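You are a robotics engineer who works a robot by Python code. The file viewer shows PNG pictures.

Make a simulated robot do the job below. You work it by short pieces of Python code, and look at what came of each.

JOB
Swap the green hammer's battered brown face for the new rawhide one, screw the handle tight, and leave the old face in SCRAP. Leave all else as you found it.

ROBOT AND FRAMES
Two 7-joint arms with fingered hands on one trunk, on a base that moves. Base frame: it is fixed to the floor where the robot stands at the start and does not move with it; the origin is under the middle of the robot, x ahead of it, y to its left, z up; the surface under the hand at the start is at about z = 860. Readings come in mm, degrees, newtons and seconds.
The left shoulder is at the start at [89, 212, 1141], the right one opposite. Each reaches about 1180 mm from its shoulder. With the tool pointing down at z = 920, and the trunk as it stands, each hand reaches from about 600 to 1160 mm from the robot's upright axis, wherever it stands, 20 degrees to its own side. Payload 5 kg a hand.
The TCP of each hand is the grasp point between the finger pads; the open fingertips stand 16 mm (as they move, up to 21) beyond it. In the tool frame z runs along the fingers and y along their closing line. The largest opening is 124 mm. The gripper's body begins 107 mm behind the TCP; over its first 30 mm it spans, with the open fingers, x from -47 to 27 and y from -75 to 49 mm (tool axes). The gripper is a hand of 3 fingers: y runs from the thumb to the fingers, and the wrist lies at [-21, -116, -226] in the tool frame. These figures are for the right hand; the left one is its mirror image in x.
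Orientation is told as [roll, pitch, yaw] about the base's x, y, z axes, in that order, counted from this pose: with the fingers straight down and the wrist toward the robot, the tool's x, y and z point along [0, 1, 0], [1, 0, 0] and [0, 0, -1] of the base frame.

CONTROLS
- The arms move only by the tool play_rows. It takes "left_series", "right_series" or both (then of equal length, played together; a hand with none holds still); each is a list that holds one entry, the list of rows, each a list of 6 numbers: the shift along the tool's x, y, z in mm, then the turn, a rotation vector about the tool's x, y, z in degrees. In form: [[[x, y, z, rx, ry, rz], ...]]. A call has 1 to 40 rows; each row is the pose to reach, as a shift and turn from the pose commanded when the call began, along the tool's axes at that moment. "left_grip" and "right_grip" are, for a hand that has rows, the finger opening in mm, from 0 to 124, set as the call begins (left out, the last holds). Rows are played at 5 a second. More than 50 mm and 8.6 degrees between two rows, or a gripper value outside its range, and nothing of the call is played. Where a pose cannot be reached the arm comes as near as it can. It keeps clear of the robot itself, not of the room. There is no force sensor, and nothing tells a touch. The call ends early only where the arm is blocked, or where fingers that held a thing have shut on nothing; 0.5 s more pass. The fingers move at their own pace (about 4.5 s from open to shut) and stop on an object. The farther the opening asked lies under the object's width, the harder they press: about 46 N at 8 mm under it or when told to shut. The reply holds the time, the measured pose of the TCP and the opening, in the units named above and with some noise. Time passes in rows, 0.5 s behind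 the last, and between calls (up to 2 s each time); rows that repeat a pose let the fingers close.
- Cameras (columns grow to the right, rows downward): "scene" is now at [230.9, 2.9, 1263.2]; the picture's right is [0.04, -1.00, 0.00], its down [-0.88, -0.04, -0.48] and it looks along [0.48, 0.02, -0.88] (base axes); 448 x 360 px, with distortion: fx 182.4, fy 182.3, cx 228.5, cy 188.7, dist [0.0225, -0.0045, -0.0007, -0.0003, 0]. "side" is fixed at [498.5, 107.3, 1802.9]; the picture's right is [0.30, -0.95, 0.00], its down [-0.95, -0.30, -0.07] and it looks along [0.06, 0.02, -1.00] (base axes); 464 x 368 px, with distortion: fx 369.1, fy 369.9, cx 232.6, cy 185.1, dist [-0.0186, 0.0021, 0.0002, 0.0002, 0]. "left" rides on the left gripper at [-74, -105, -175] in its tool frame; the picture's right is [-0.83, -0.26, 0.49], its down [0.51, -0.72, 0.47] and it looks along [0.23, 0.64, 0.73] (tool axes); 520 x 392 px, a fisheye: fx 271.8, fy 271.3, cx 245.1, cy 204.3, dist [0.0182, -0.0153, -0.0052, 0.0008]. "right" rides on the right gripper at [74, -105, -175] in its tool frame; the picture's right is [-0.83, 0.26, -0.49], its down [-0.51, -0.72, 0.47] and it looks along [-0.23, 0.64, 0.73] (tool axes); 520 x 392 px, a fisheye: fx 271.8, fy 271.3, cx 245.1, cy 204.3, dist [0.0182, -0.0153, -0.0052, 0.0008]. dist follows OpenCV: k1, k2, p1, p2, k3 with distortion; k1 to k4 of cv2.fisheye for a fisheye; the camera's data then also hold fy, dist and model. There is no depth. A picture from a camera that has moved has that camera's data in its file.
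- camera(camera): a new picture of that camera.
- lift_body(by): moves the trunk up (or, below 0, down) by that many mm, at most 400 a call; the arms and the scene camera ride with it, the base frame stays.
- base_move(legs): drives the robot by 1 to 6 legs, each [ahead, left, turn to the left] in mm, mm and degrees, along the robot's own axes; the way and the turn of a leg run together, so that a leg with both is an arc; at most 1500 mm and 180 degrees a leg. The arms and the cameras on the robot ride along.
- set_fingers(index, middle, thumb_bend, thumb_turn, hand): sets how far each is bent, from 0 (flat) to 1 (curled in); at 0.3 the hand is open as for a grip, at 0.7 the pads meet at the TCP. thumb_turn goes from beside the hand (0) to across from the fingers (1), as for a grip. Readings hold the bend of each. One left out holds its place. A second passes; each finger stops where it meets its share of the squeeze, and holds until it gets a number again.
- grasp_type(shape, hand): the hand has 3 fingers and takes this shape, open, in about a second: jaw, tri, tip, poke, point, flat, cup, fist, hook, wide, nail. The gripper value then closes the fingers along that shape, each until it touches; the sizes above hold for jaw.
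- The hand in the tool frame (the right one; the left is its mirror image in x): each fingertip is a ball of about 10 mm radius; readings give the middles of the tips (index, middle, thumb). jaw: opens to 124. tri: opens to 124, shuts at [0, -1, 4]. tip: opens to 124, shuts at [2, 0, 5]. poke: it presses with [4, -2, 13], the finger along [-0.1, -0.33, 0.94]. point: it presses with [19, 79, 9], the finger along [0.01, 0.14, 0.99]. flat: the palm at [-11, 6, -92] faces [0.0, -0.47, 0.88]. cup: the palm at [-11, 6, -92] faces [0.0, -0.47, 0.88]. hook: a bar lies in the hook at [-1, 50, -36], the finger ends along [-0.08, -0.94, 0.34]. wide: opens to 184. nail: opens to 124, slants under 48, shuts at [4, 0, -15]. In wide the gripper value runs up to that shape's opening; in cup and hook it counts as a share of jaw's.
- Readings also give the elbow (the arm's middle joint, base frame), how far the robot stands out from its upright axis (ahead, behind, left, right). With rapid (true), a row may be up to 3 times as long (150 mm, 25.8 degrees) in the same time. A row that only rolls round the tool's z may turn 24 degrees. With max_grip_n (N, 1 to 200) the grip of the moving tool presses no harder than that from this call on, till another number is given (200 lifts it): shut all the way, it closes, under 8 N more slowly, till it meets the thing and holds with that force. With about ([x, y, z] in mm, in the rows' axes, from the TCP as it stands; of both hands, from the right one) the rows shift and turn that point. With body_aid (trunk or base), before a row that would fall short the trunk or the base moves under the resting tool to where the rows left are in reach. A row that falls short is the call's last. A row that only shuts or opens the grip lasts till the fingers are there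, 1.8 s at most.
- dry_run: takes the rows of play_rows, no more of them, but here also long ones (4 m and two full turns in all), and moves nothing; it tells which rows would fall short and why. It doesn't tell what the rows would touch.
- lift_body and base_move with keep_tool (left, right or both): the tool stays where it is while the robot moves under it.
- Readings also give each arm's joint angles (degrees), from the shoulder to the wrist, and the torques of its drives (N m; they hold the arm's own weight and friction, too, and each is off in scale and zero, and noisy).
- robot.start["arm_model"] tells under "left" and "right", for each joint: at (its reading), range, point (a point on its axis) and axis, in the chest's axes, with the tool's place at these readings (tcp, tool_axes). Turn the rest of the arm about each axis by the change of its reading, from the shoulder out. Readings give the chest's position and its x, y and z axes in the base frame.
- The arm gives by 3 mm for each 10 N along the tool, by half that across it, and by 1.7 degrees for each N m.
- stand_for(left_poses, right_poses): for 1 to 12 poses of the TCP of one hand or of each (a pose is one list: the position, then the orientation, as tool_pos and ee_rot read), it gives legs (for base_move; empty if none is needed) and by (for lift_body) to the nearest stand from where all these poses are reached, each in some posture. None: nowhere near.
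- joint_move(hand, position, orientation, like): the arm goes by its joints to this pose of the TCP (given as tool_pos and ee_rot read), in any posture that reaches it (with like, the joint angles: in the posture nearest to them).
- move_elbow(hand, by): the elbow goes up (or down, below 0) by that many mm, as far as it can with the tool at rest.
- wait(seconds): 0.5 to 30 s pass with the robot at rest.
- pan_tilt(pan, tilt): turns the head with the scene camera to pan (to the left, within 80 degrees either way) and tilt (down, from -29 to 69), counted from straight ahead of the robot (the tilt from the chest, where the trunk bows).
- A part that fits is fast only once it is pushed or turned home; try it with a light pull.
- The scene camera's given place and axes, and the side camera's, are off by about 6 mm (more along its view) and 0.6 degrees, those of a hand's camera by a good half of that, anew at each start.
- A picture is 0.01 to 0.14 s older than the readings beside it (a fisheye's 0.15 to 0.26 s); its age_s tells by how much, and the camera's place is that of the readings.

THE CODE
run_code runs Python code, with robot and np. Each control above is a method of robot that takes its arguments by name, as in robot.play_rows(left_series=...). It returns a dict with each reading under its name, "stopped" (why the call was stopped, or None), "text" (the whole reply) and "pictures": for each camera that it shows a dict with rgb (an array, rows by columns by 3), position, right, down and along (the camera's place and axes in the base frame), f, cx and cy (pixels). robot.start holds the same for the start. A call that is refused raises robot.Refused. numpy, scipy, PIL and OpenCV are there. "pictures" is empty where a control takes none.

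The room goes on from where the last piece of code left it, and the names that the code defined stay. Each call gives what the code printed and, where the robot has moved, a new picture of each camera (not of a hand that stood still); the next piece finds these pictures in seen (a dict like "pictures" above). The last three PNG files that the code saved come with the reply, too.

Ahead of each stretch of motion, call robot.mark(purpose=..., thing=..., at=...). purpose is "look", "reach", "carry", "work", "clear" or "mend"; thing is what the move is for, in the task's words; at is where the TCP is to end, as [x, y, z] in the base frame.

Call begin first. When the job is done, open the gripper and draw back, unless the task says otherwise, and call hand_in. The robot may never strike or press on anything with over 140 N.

Request:
begin()

```text
The code runs in /workdir/runs/start0.
time_s: 0.0
left_tool_pos: [596.7, 354.0, 1082.9]
left_ee_rot: [-0.1, 0.0, 0.1]
left_width: 123.5
left_shape: jaw
left_bend: [0.3, 0.3, 0.3, 0.97]
left_fingertips: [[-8.8, 71.4, 3.3], [16.5, 71.2, 4.3], [0.0, -71.4, 1.8]]
left_joint angles: [80.1, 63.0, -11.3, 129.8, 68.8, -106.4, 41.8]
left_joint torques: [25.13, 16.17, 11.33, -0.97, -0.59, 1.06, 0.11]
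left_elbow: [277.0, 634.3, 1010.7]
right_tool_pos: [671.5, -163.7, 1129.3]
right_ee_rot: [0.0, 0.0, 0.1]
right_width: 123.6
right_shape: jaw
right_bend: [0.3, 0.3, 0.3, 0.97]
right_fingertips: [[8.8, 70.7, 3.7], [-16.2, 72.5, 5.3], [0.5, -72.1, 2.4]]
right_joint angles: [113.3, 45.1, -47.3, 121.2, -115.3, 109.6, -120.6]
right_joint torques: [36.27, 5.39, 14.44, -0.27, -1.4, -0.85, 0.01]
right_elbow: [444.7, -534.6, 1101.2]
trunk travel left (down, up): [-333.0, 231.0]
robot x, y, heading: [1.3, -1.1, 0.1]
stands out: [768.0, 288.0, 732.0, 624.0]
chest position: [72.1, 0.1, 1152.2]
chest axes: [[0.8346, 0.0, -0.5508], [0.0, 1.0, 0.0], [0.5508, 0.0, 0.8346]]
head pan, tilt: [2.5, 61.5]
at 0 s; pictures: scene, right, left, side
```

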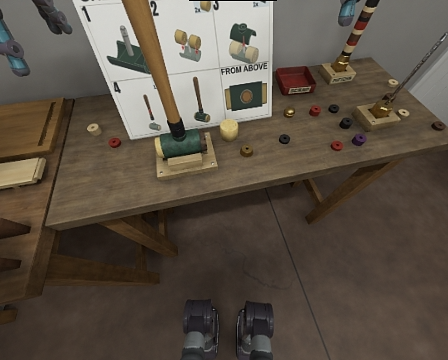

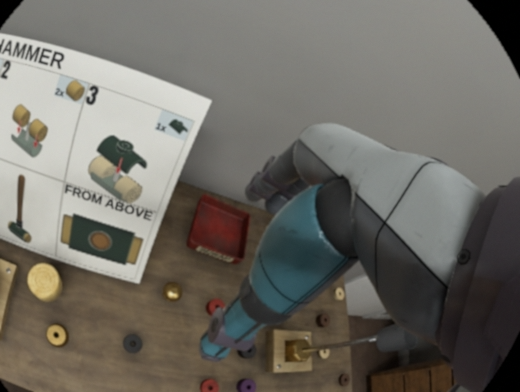

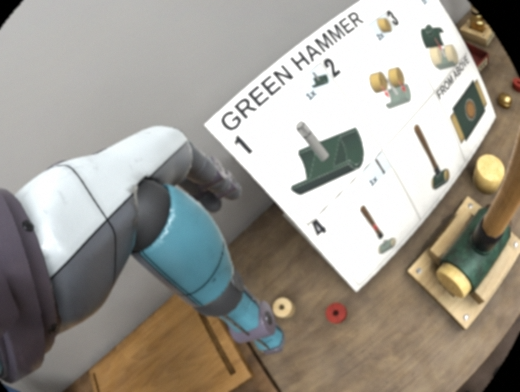

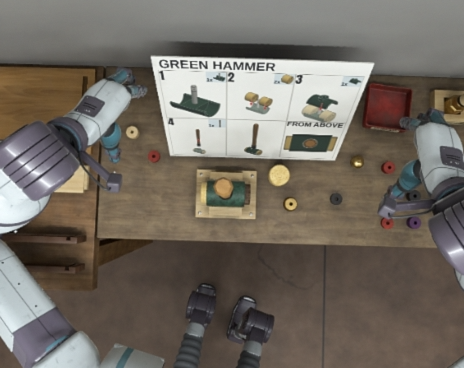

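```python
import numpy as np, cv2, json
from PIL import Image
S=robot.start
print(S.keys())
for k,p in S['pictures'].items():
    print(k,{a:(b if a!='rgb' else b.shape) for a,b in p.items()})
def crop(p,box,s,name):
    im=Image.fromarray(np.asarray(p['rgb']).astype(np.uint8)).crop(box)
    im=im.resize((int(im.width*s),int(im.height*s)),Image.BICUBIC); im.save(name)
crop(S['pictures']['side'],(140,45,420,240),5,'a.png')
crop(S['pictures']['scene'],(80,0,330,200),5,'b.png')
crop(S['pictures']['left'],(200,0,520,340),4,'c.png')
print(json.dumps(S['arm_model']))
```

```text
dict_keys(['stopped', 'text', 'time_s', 'left_tool_pos', 'left_ee_rot', 'left_width', 'left_shape', 'left_bend', 'left_fingertips', 'left_joint angles', 'left_joint torques', 'left_elbow', 'right_tool_pos', 'right_ee_rot', 'right_width', 'right_shape', 'right_bend', 'right_fingertips', 'right_joint angles', 'right_joint torques', 'right_elbow', 'trunk travel left (down, up)', 'robot x, y, heading', 'stands out', 'chest position', 'chest axes', 'head pan, tilt', 'pictures', 'arm_model'])
scene {'position': array([ 230.9,    2.9, 1263.2]), 'right': array([ 0.043 , -0.9991,  0.    ]), 'down': array([-0.8784, -0.0378, -0.4765]), 'along': array([ 0.476 ,  0.0205, -0.8792]), 'f': 182.4, 'cx': 228.5, 'cy': 188.7, 'fy': 182.3, 'dist': array([ 0.0225, -0.0045, -0.0007, -0.0003,  0.    ]), 'model': 'radial', 'age_s': 0.111, 'rgb': (360, 448, 3)}
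right {'position': array([ 569.3,  -90.8, 1304.8]), 'right': array([ 0.2614, -0.83  ,  0.4926]), 'down': array([-0.7216, -0.507 , -0.4713]), 'along': array([ 0.641 , -0.2323, -0.7315]), 'f': 271.8, 'cx': 245.1, 'cy': 204.3, 'fy': 271.3, 'dist': array([ 0.0182, -0.0153, -0.0052,  0.0008]), 'model': 'fisheye', 'age_s': 0.225, 'rgb': (392, 520, 3)}
left {'position': array([ 491.5,  279.8, 1256.1]), 'right': array([-0.2612, -0.8303, -0.4922]), 'down': array([-0.7218,  0.5066, -0.4715]), 'along': array([ 0.6408,  0.2321, -0.7317]), 'f': 271.8, 'cx': 245.1, 'cy': 204.3, 'fy': 271.3, 'dist': array([ 0.0182, -0.0153, -0.0052,  0.0008]), 'model': 'fisheye', 'age_s': 0.236, 'rgb': (392, 520, 3)}
side {'position': array([ 498.5,  107.3, 1802.9]), 'right': array([ 0.2983, -0.9545,  0.    ]), 'down': array([-0.9524, -0.2977, -0.0655]), 'along': array([ 0.0625,  0.0195, -0.9979]), 'f': 369.1, 'cx': 232.6, 'cy': 185.1, 'fy': 369.9, 'dist': array([-0.0186,  0.0021,  0.0002,  0.0002,  0.    ]), 'model': 'radial', 'age_s': 0.124, 'rgb': (368, 464, 3)}
{"left": {"at": [80.13, 63.02, -11.27, 129.82, 68.78, -106.37, 41.76], "range": [[-66.0, 170.0], [-23.0, 147.0], [-147.0, 147.0], [2.0, 144.0], [-164.0, 164.0], [-115.0, 115.0], [-172.0, 172.0]], "point": [[20.0, 127.9, 0.0], [20.0, 211.7, 0.0], [84.1, 339.6, -11.2], [246.0, 634.9, -3.6], [262.5, 567.2, 124.5], [254.9, 375.3, 355.4], [306.7, 375.3, 337.0]], "axis": [[0.0, -1.0, 0.0], [0.1713, 0.0, 0.9852], [-0.4469, -0.8912, 0.0777], [0.8276, -0.4449, -0.3423], [0.0254, 0.6388, -0.7689], [-0.2232, -0.7462, -0.6272], [-0.9421, -0.0001, 0.3353]], "slides": [false, false, false, false, false, false, false], "tcp": [475.7, 354.0, 230.9], "tool_axes": [[-0.0002, 1.0, -0.0003], [0.8347, 0.0004, 0.5506], [0.5506, -0.0002, -0.8347]]}, "right": {"at":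 [113.29, 45.09, -47.31, 121.24, -115.26, 109.64, -120.56], "range": [[-66.0, 170.0], [-23.0, 147.0], [-147.0, 147.0], [2.0, 144.0], [-164.0, 164.0], [-115.0, 115.0], [-172.0, 172.0]], "point": [[20.0, -128.0, 0.0], [20.0, -211.7, 0.0], [113.1, -313.4, 40.1], [337.8, -531.9, 163.3], [339.4, -429.4, 266.9], [292.4, -185.8, 436.2], [344.2, -185.8, 417.8]], "axis": [[0.0, -1.0, 0.0], [0.3954, 0.0, -0.9185], [0.6485, -0.7082, 0.2791], [-0.7317, -0.4787, 0.4853], [-0.1567, 0.811, 0.5636], [-0.2878, 0.5084, -0.8116], [0.9425, 0.0, -0.3342]], "slides": [false, false, false, false, false, false, false], "tcp": [513.4, -164.5, 311.9], "tool_axes": [[0.0, 1.0, 0.0], [0.8341, 0.0, 0.5516], [0.5516, 0.0, -0.8341]]}}
at 0 s; pictures: a.png, b.png, c.png
```

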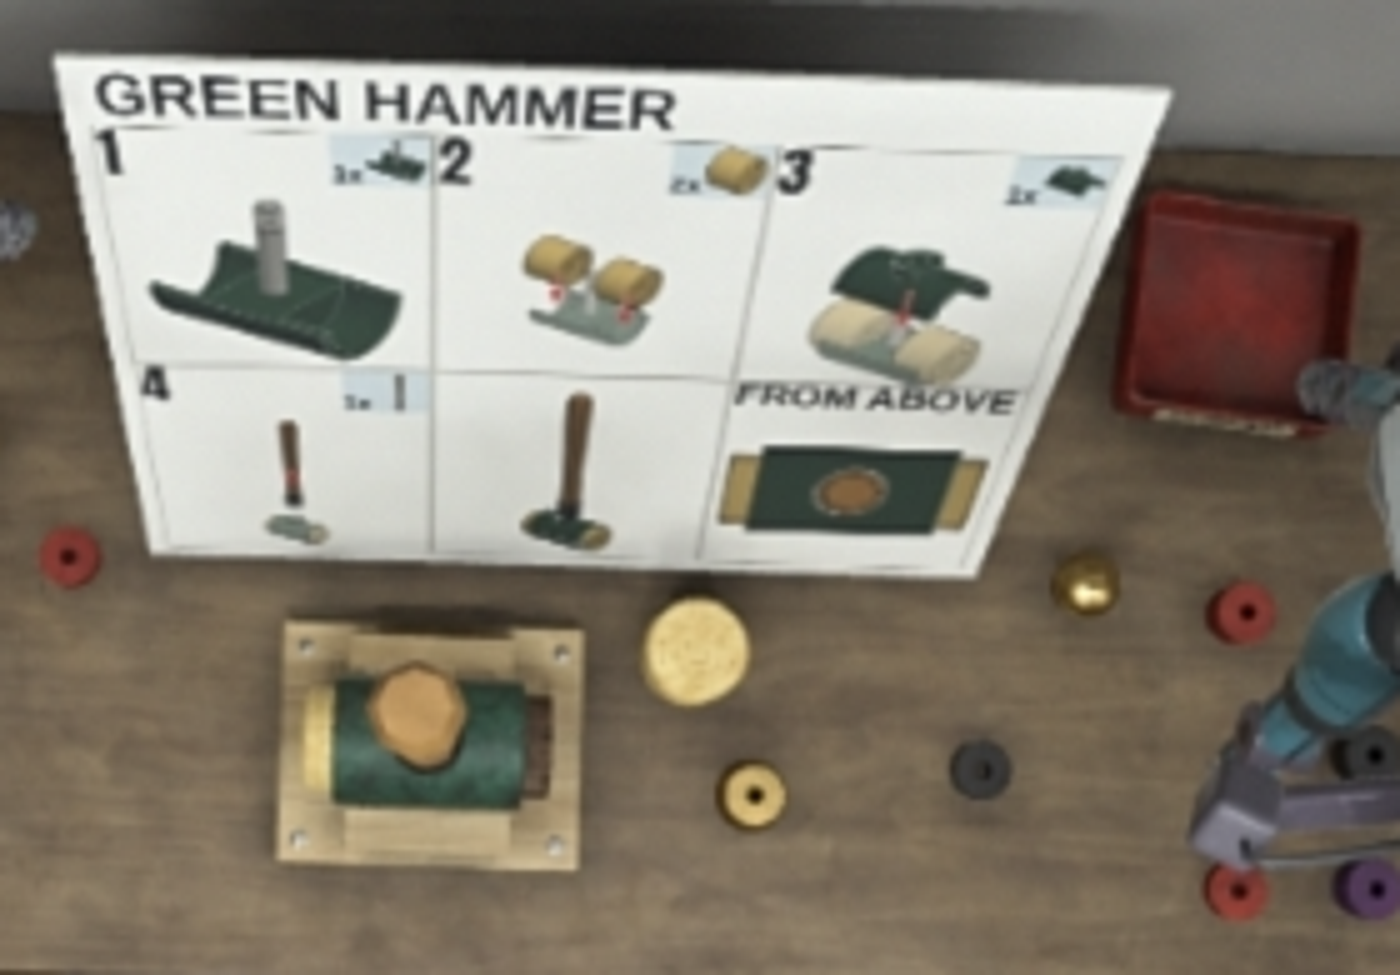

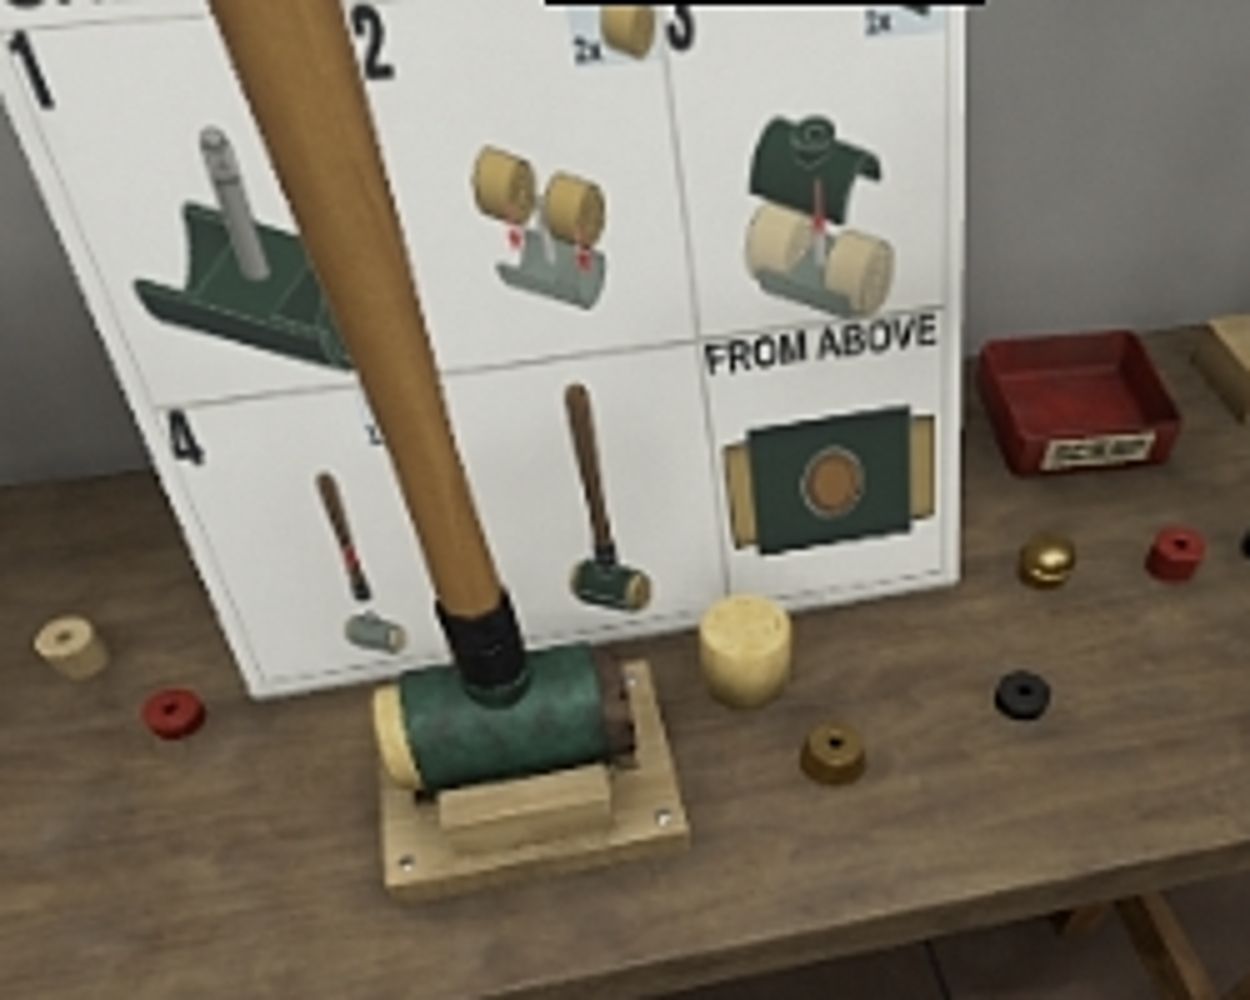

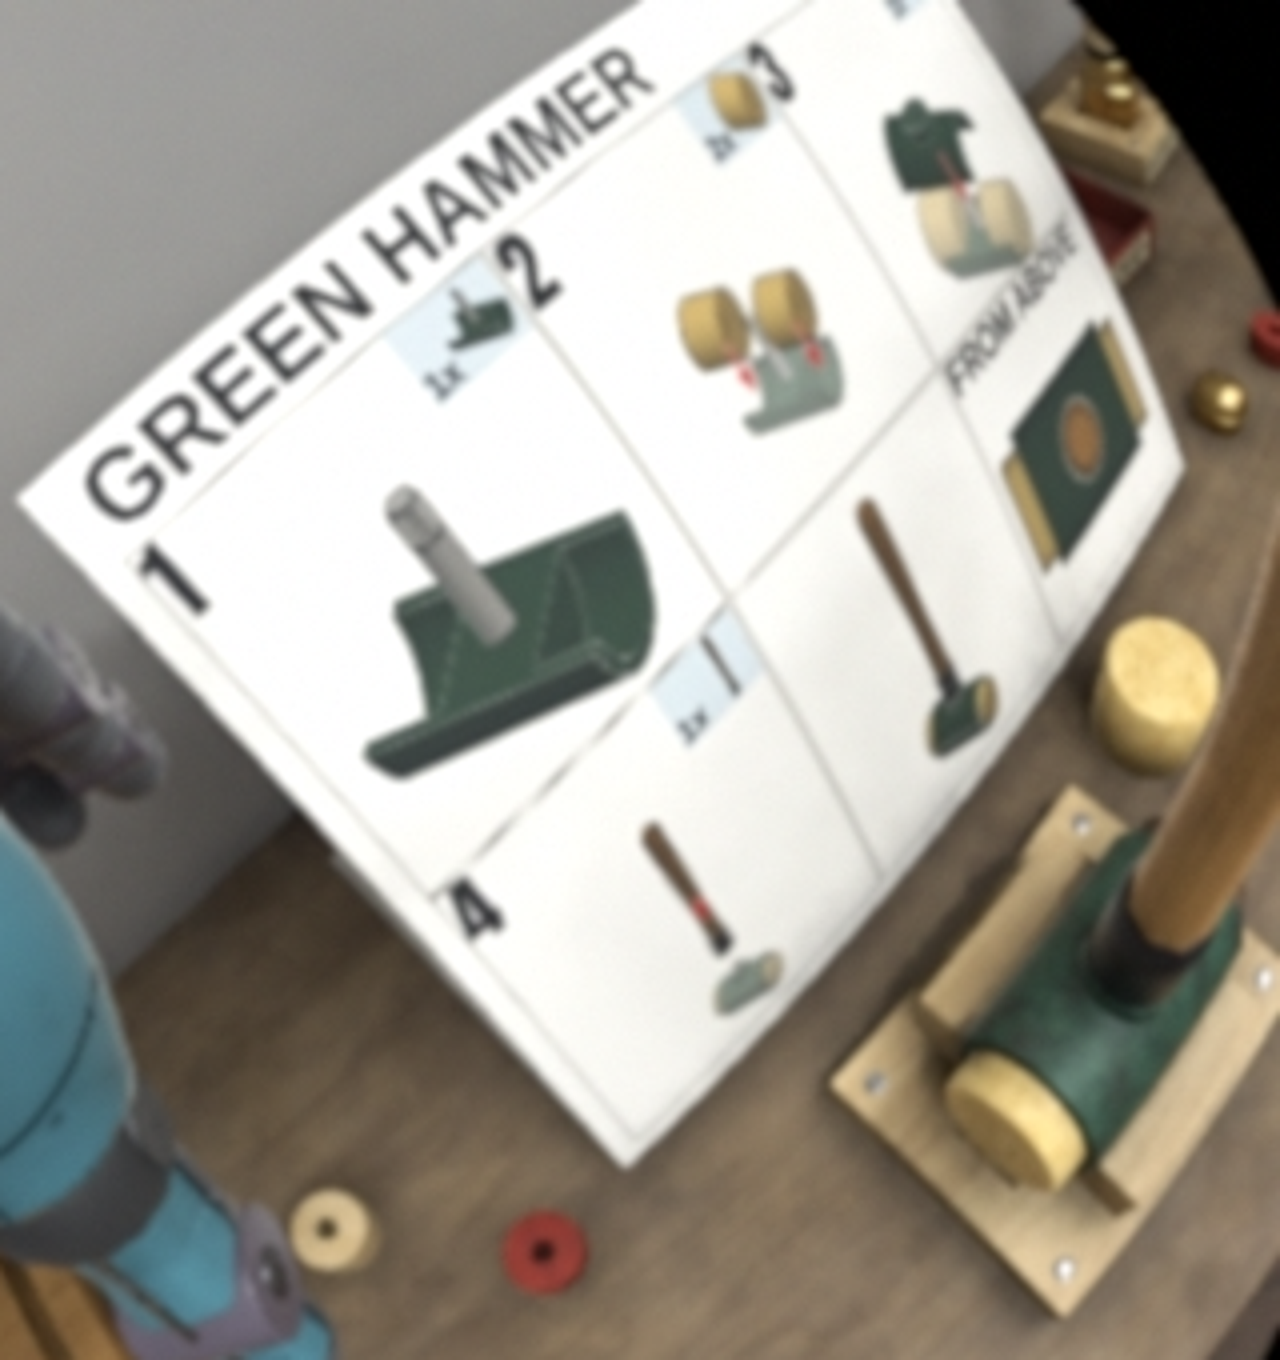

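```python
from scipy.spatial.transform import Rotation as Rot
from scipy.optimize import least_squares
np.set_printoptions(precision=2,suppress=True,linewidth=160)
def Kof(p): return np.array([[p['f'],0,p['cx']],[0,p.get('fy',p['f']),p['cy']],[0,0,1.]])
def Rof(p): return np.array([p['right'],p['down'],p['along']]).T
def ray(p,uv):
    uv=np.array(uv,float).reshape(-1,1,2)
    if p['model']=='fisheye': n=cv2.fisheye.undistortPoints(uv,Kof(p),np.array(p['dist'],float).reshape(4,1))
    else: n=cv2.undistortPoints(uv,Kof(p),np.array(p['dist'],float))
    n=n.reshape(-1,2); d=np.c_[n,np.ones(len(n))]@Rof(p).T
    d/=np.linalg.norm(d,axis=1)[:,None]
    return d if len(d)>1 else d[0]
def proj(p,X):
    X=np.array(X,float); one=X.ndim==1
    c=(X.reshape(-1,3)-p['position'])@Rof(p)
    k=p['dist']
    if p['model']=='fisheye':
        r=np.hypot(c[:,0],c[:,1]); th=np.arctan2(r,c[:,2])
        td=th*(1+k[0]*th**2+k[1]*th**4+k[2]*th**6+k[3]*th**8)
        x=c[:,0]/np.maximum(r,1e-9)*td; y=c[:,1]/np.maximum(r,1e-9)*td
    else:
        a=c[:,0]/c[:,2]; b=c[:,1]/c[:,2]; r2=a*a+b*b
        f=1+k[0]*r2+k[1]*r2**2+k[4]*r2**3
        x=a*f+2*k[2]*a*b+k[3]*(r2+2*a*a); y=b*f+k[2]*(r2+2*b*b)+2*k[3]*a*b
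    uv=np.c_[p['f']*x+p['cx'],p.get('fy',p['f'])*y+p['cy']]
    return uv[0] if one else uv
def onz(p,uv,z):
    d=ray(p,uv); o=p['position']
    if d.ndim==1: return o+d*(z-o[2])/d[2]
    return o+d*((z-o[2])/d[:,2])[:,None]
def tri(obs):
    A=np.zeros((3,3));b=np.zeros(3)
    for p,uv in obs:
        d=ray(p,uv); M=np.eye(3)-np.outer(d,d); A+=M; b+=M@p['position']
    X=np.linalg.solve(A,b)
    return X,[np.round(proj(p,X)-np.array(uv),1) for p,uv in obs]
def avg(cam,n=8):
    ps=[robot.camera(camera=cam)['pictures'][cam] for i in range(n)]
    p=dict(ps[-1]); p['rgb']=np.mean([q['rgb'].astype(float) for q in ps],0)
    for k in ['position','right','down','along']: p[k]=np.mean([q[k] for q in ps],0)
    return p
from PIL import ImageDraw
def view(p,box,s,name,pts=None,lines=None,grid=10,gamma=1.0):
    a=np.clip(np.asarray(p['rgb'],float),0,255); a=255*(a/255)**gamma
    x0,y0,x1,y1=box
    M=np.array([[s,0,-x0*s],[0,s,-y0*s]],float)
    im=cv2.warpAffine(a.astype(np.float32),M,(int((x1-x0)*s),int((y1-y0)*s)),flags=cv2.INTER_CUBIC)
    im=Image.fromarray(np.clip(im,0,255).astype(np.uint8)); d=ImageDraw.Draw(im)
    if grid:
        for x in range(int(np.ceil(x0/grid)*grid),int(x1),grid): d.line([((x-x0)*s,0),((x-x0)*s,8)],fill=(255,255,0)); d.text(((x-x0)*s+2,8),str(x),fill=(255,255,0))
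        for y in range(int(np.ceil(y0/grid)*grid),int(y1),grid): d.line([(0,(y-y0)*s),(8,(y-y0)*s)],fill=(255,255,0)); d.text((10,(y-y0)*s-5),str(y),fill=(255,255,0))
    if pts is not None:
        for uv in proj(p,np.array(pts).reshape(-1,3)):
            x,y=(uv[0]-x0)*s,(uv[1]-y0)*s; d.ellipse([x-2,y-2,x+2,y+2],fill=(255,0,255))
    if lines is not None:
        for L in lines:
            uv=proj(p,np.array(L)); d.line([((u-x0)*s,(v-y0)*s) for u,v in uv],fill=(0,255,255),width=1)
    im.save(name)
P0={c:avg(c) for c in ['side','scene','left','right']}
view(P0['side'],(185,150,305,230),11,'a.png')
view(P0['scene'],(140,100,260,190),11,'b.png')
view(P0['left'],(400,140,520,335),6,'c.png')
```

```text
at 0 s; pictures: a.png, b.png, c.png
```

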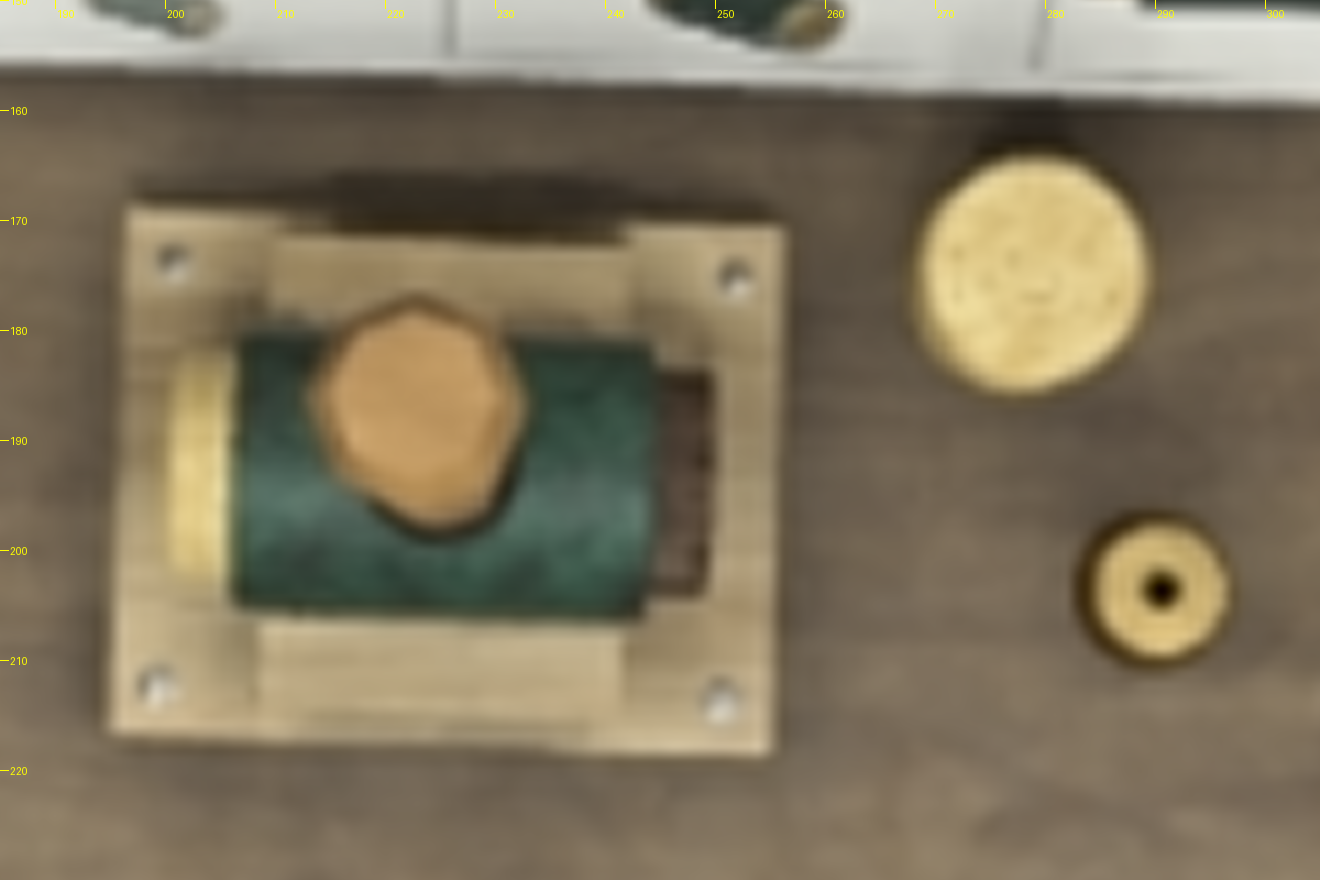

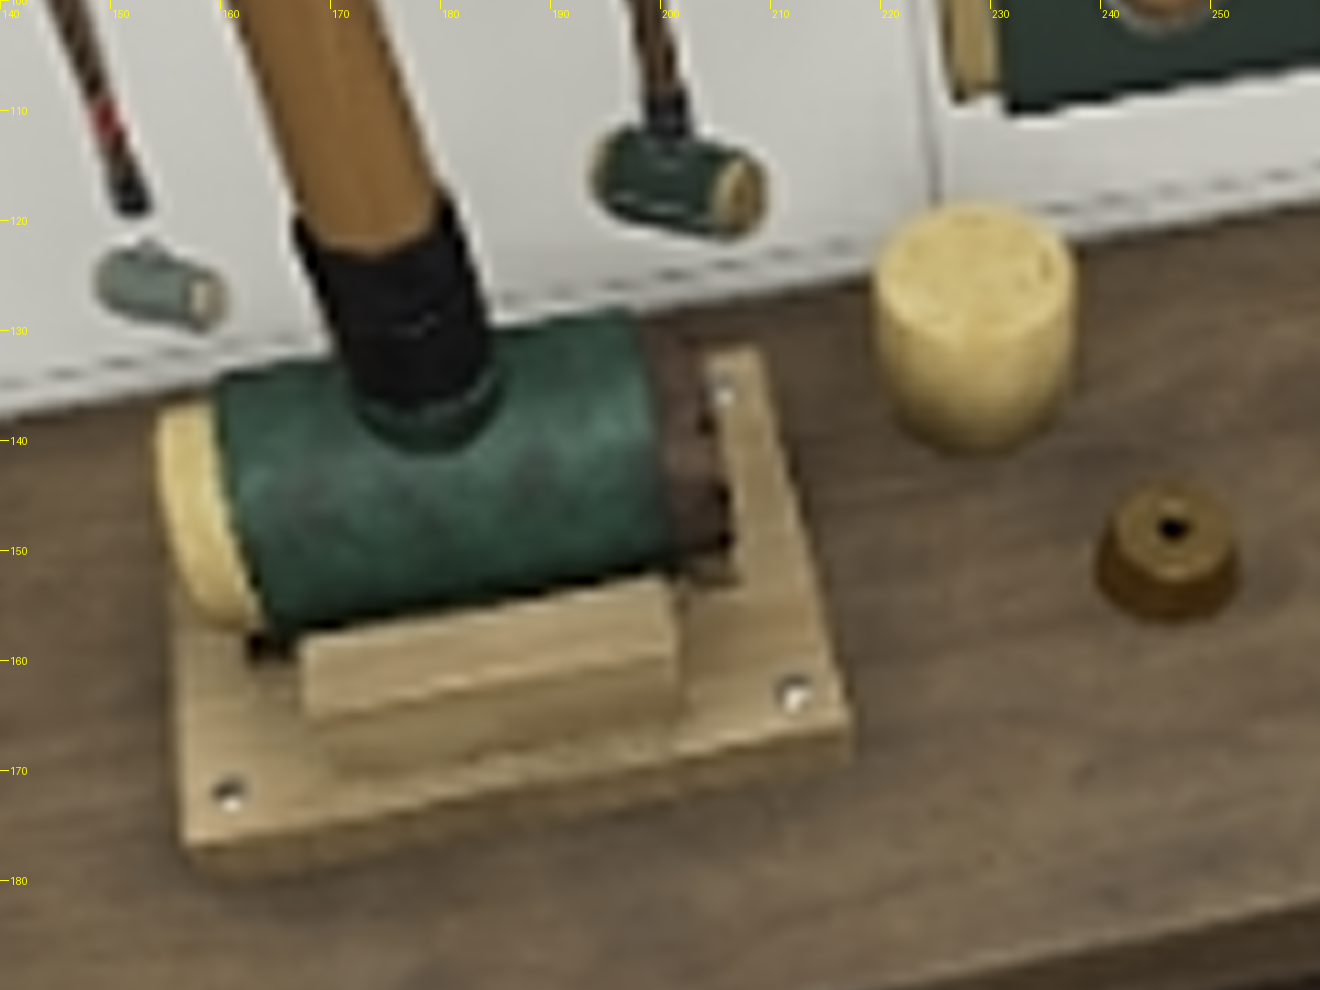

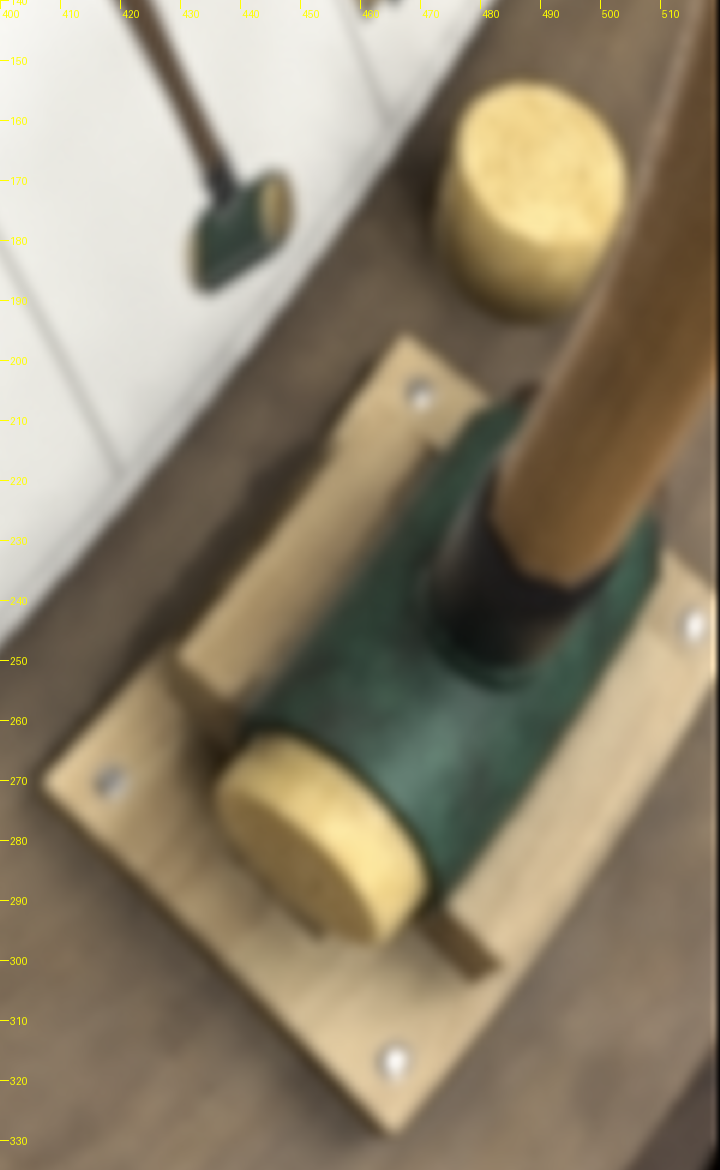

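```python
view(P0['side'],(320,55,464,250),6.5,'a.png')
view(P0['scene'],(260,50,448,170),7,'b.png')
view(P0['right'],(0,180,280,392),5,'c.png')
```

```text
at 0 s; pictures: a.png, b.png, c.png
```

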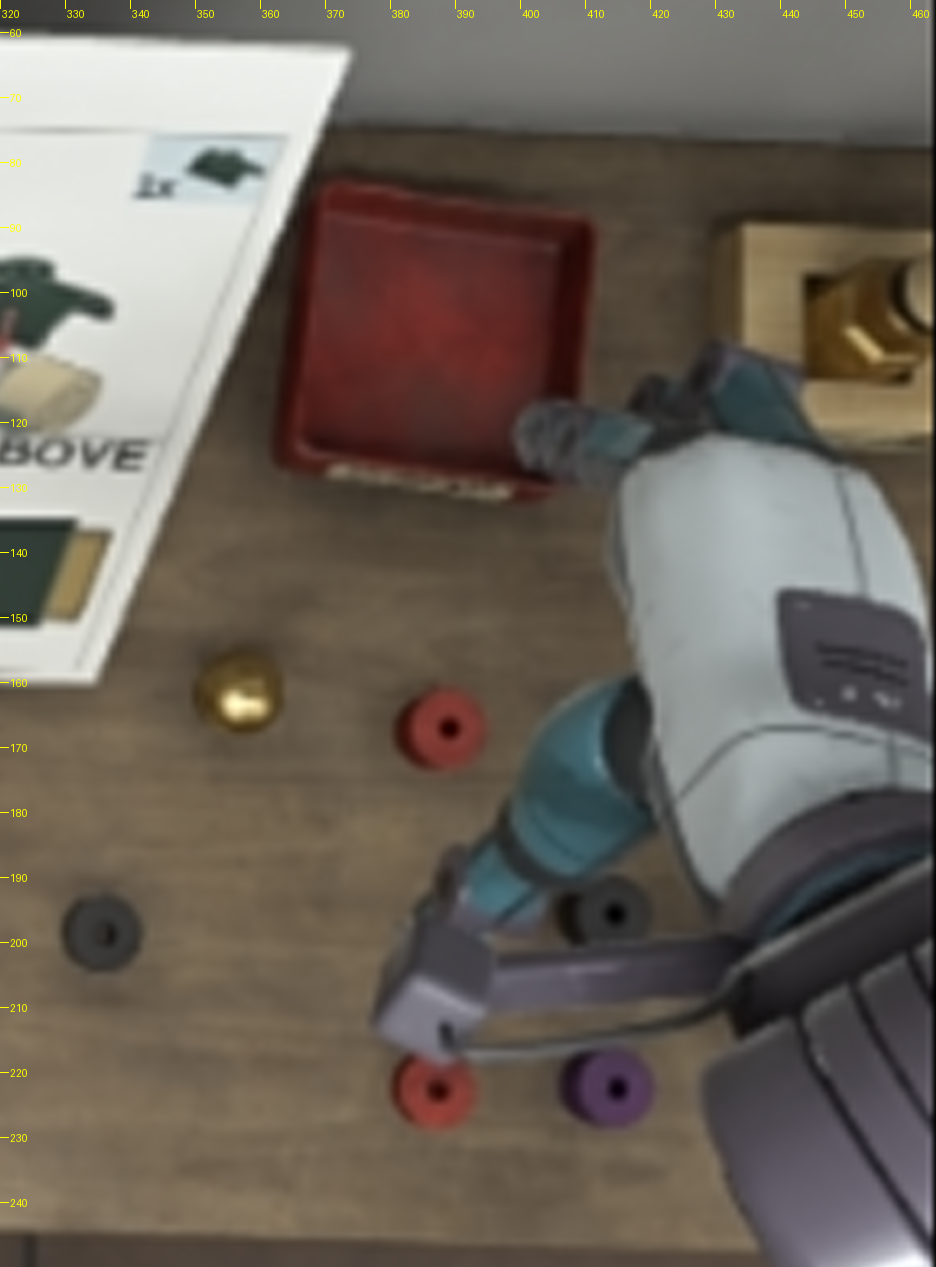

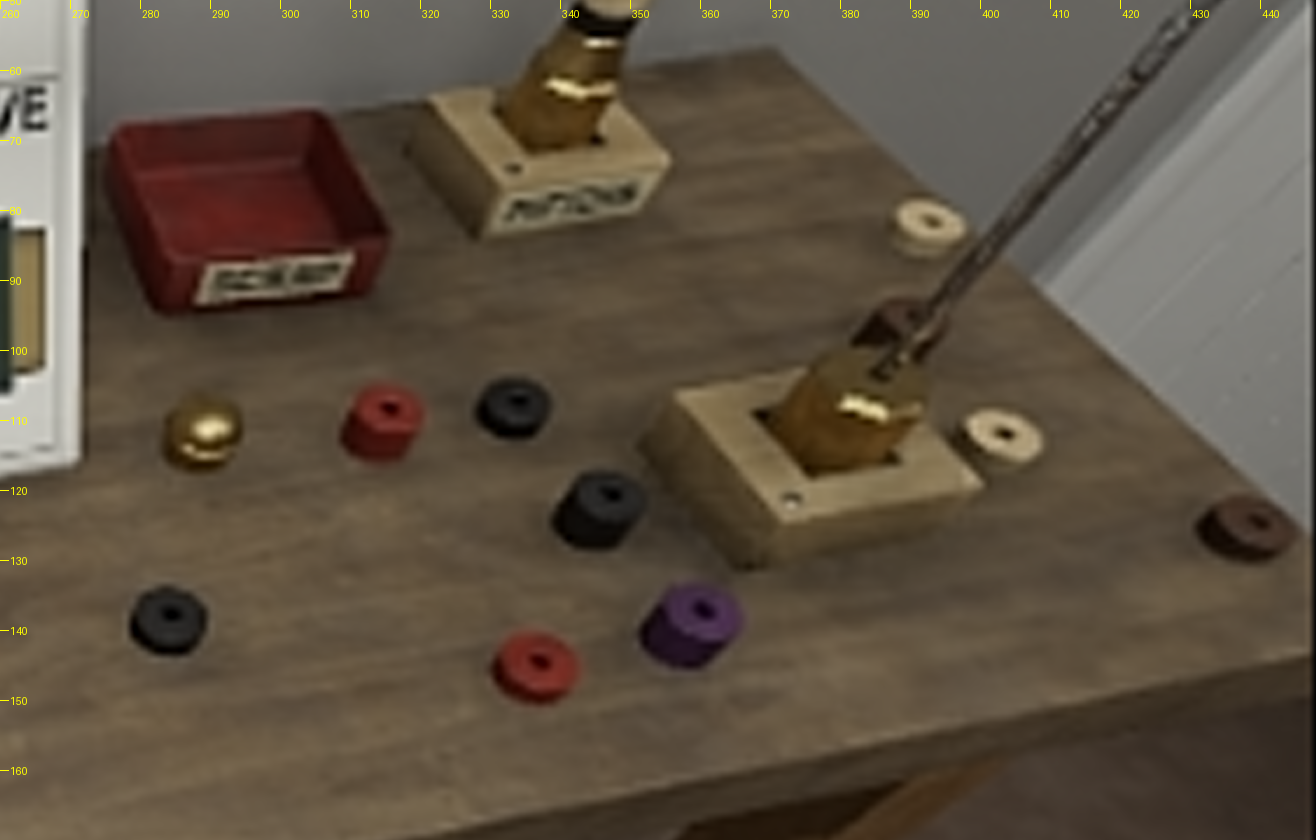

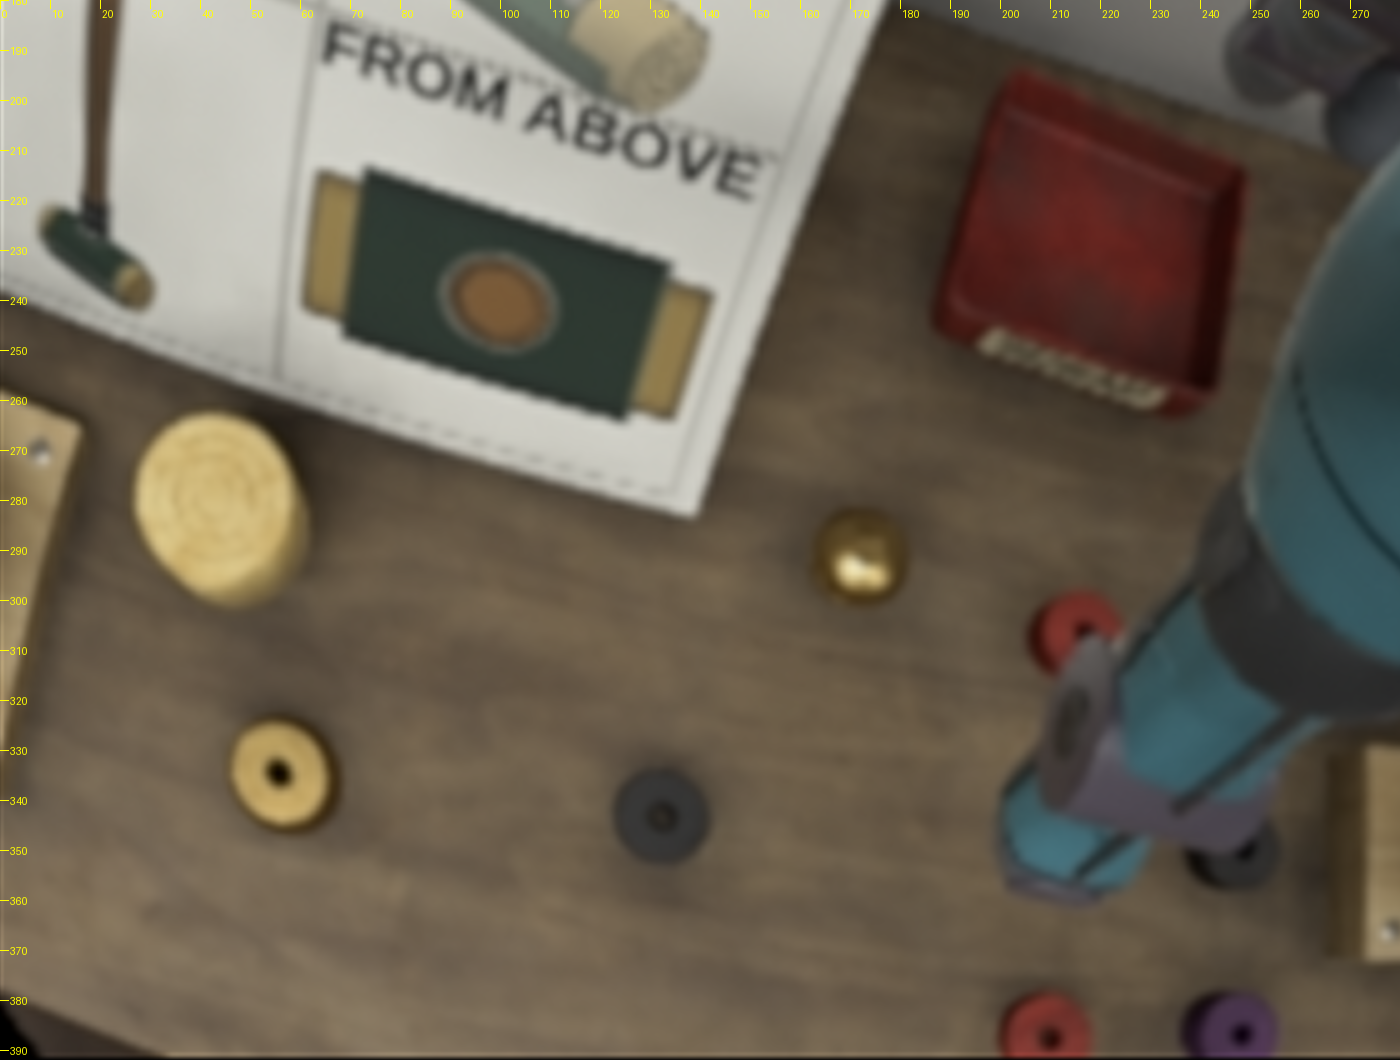

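```python
view(P0['side'],(85,45,205,250),6,'a.png')
view(P0['scene'],(35,85,165,240),7,'b.png')
view(P0['left'],(195,110,400,340),5,'c.png')
```

```text
at 0 s; pictures: a.png, b.png, c.png
```

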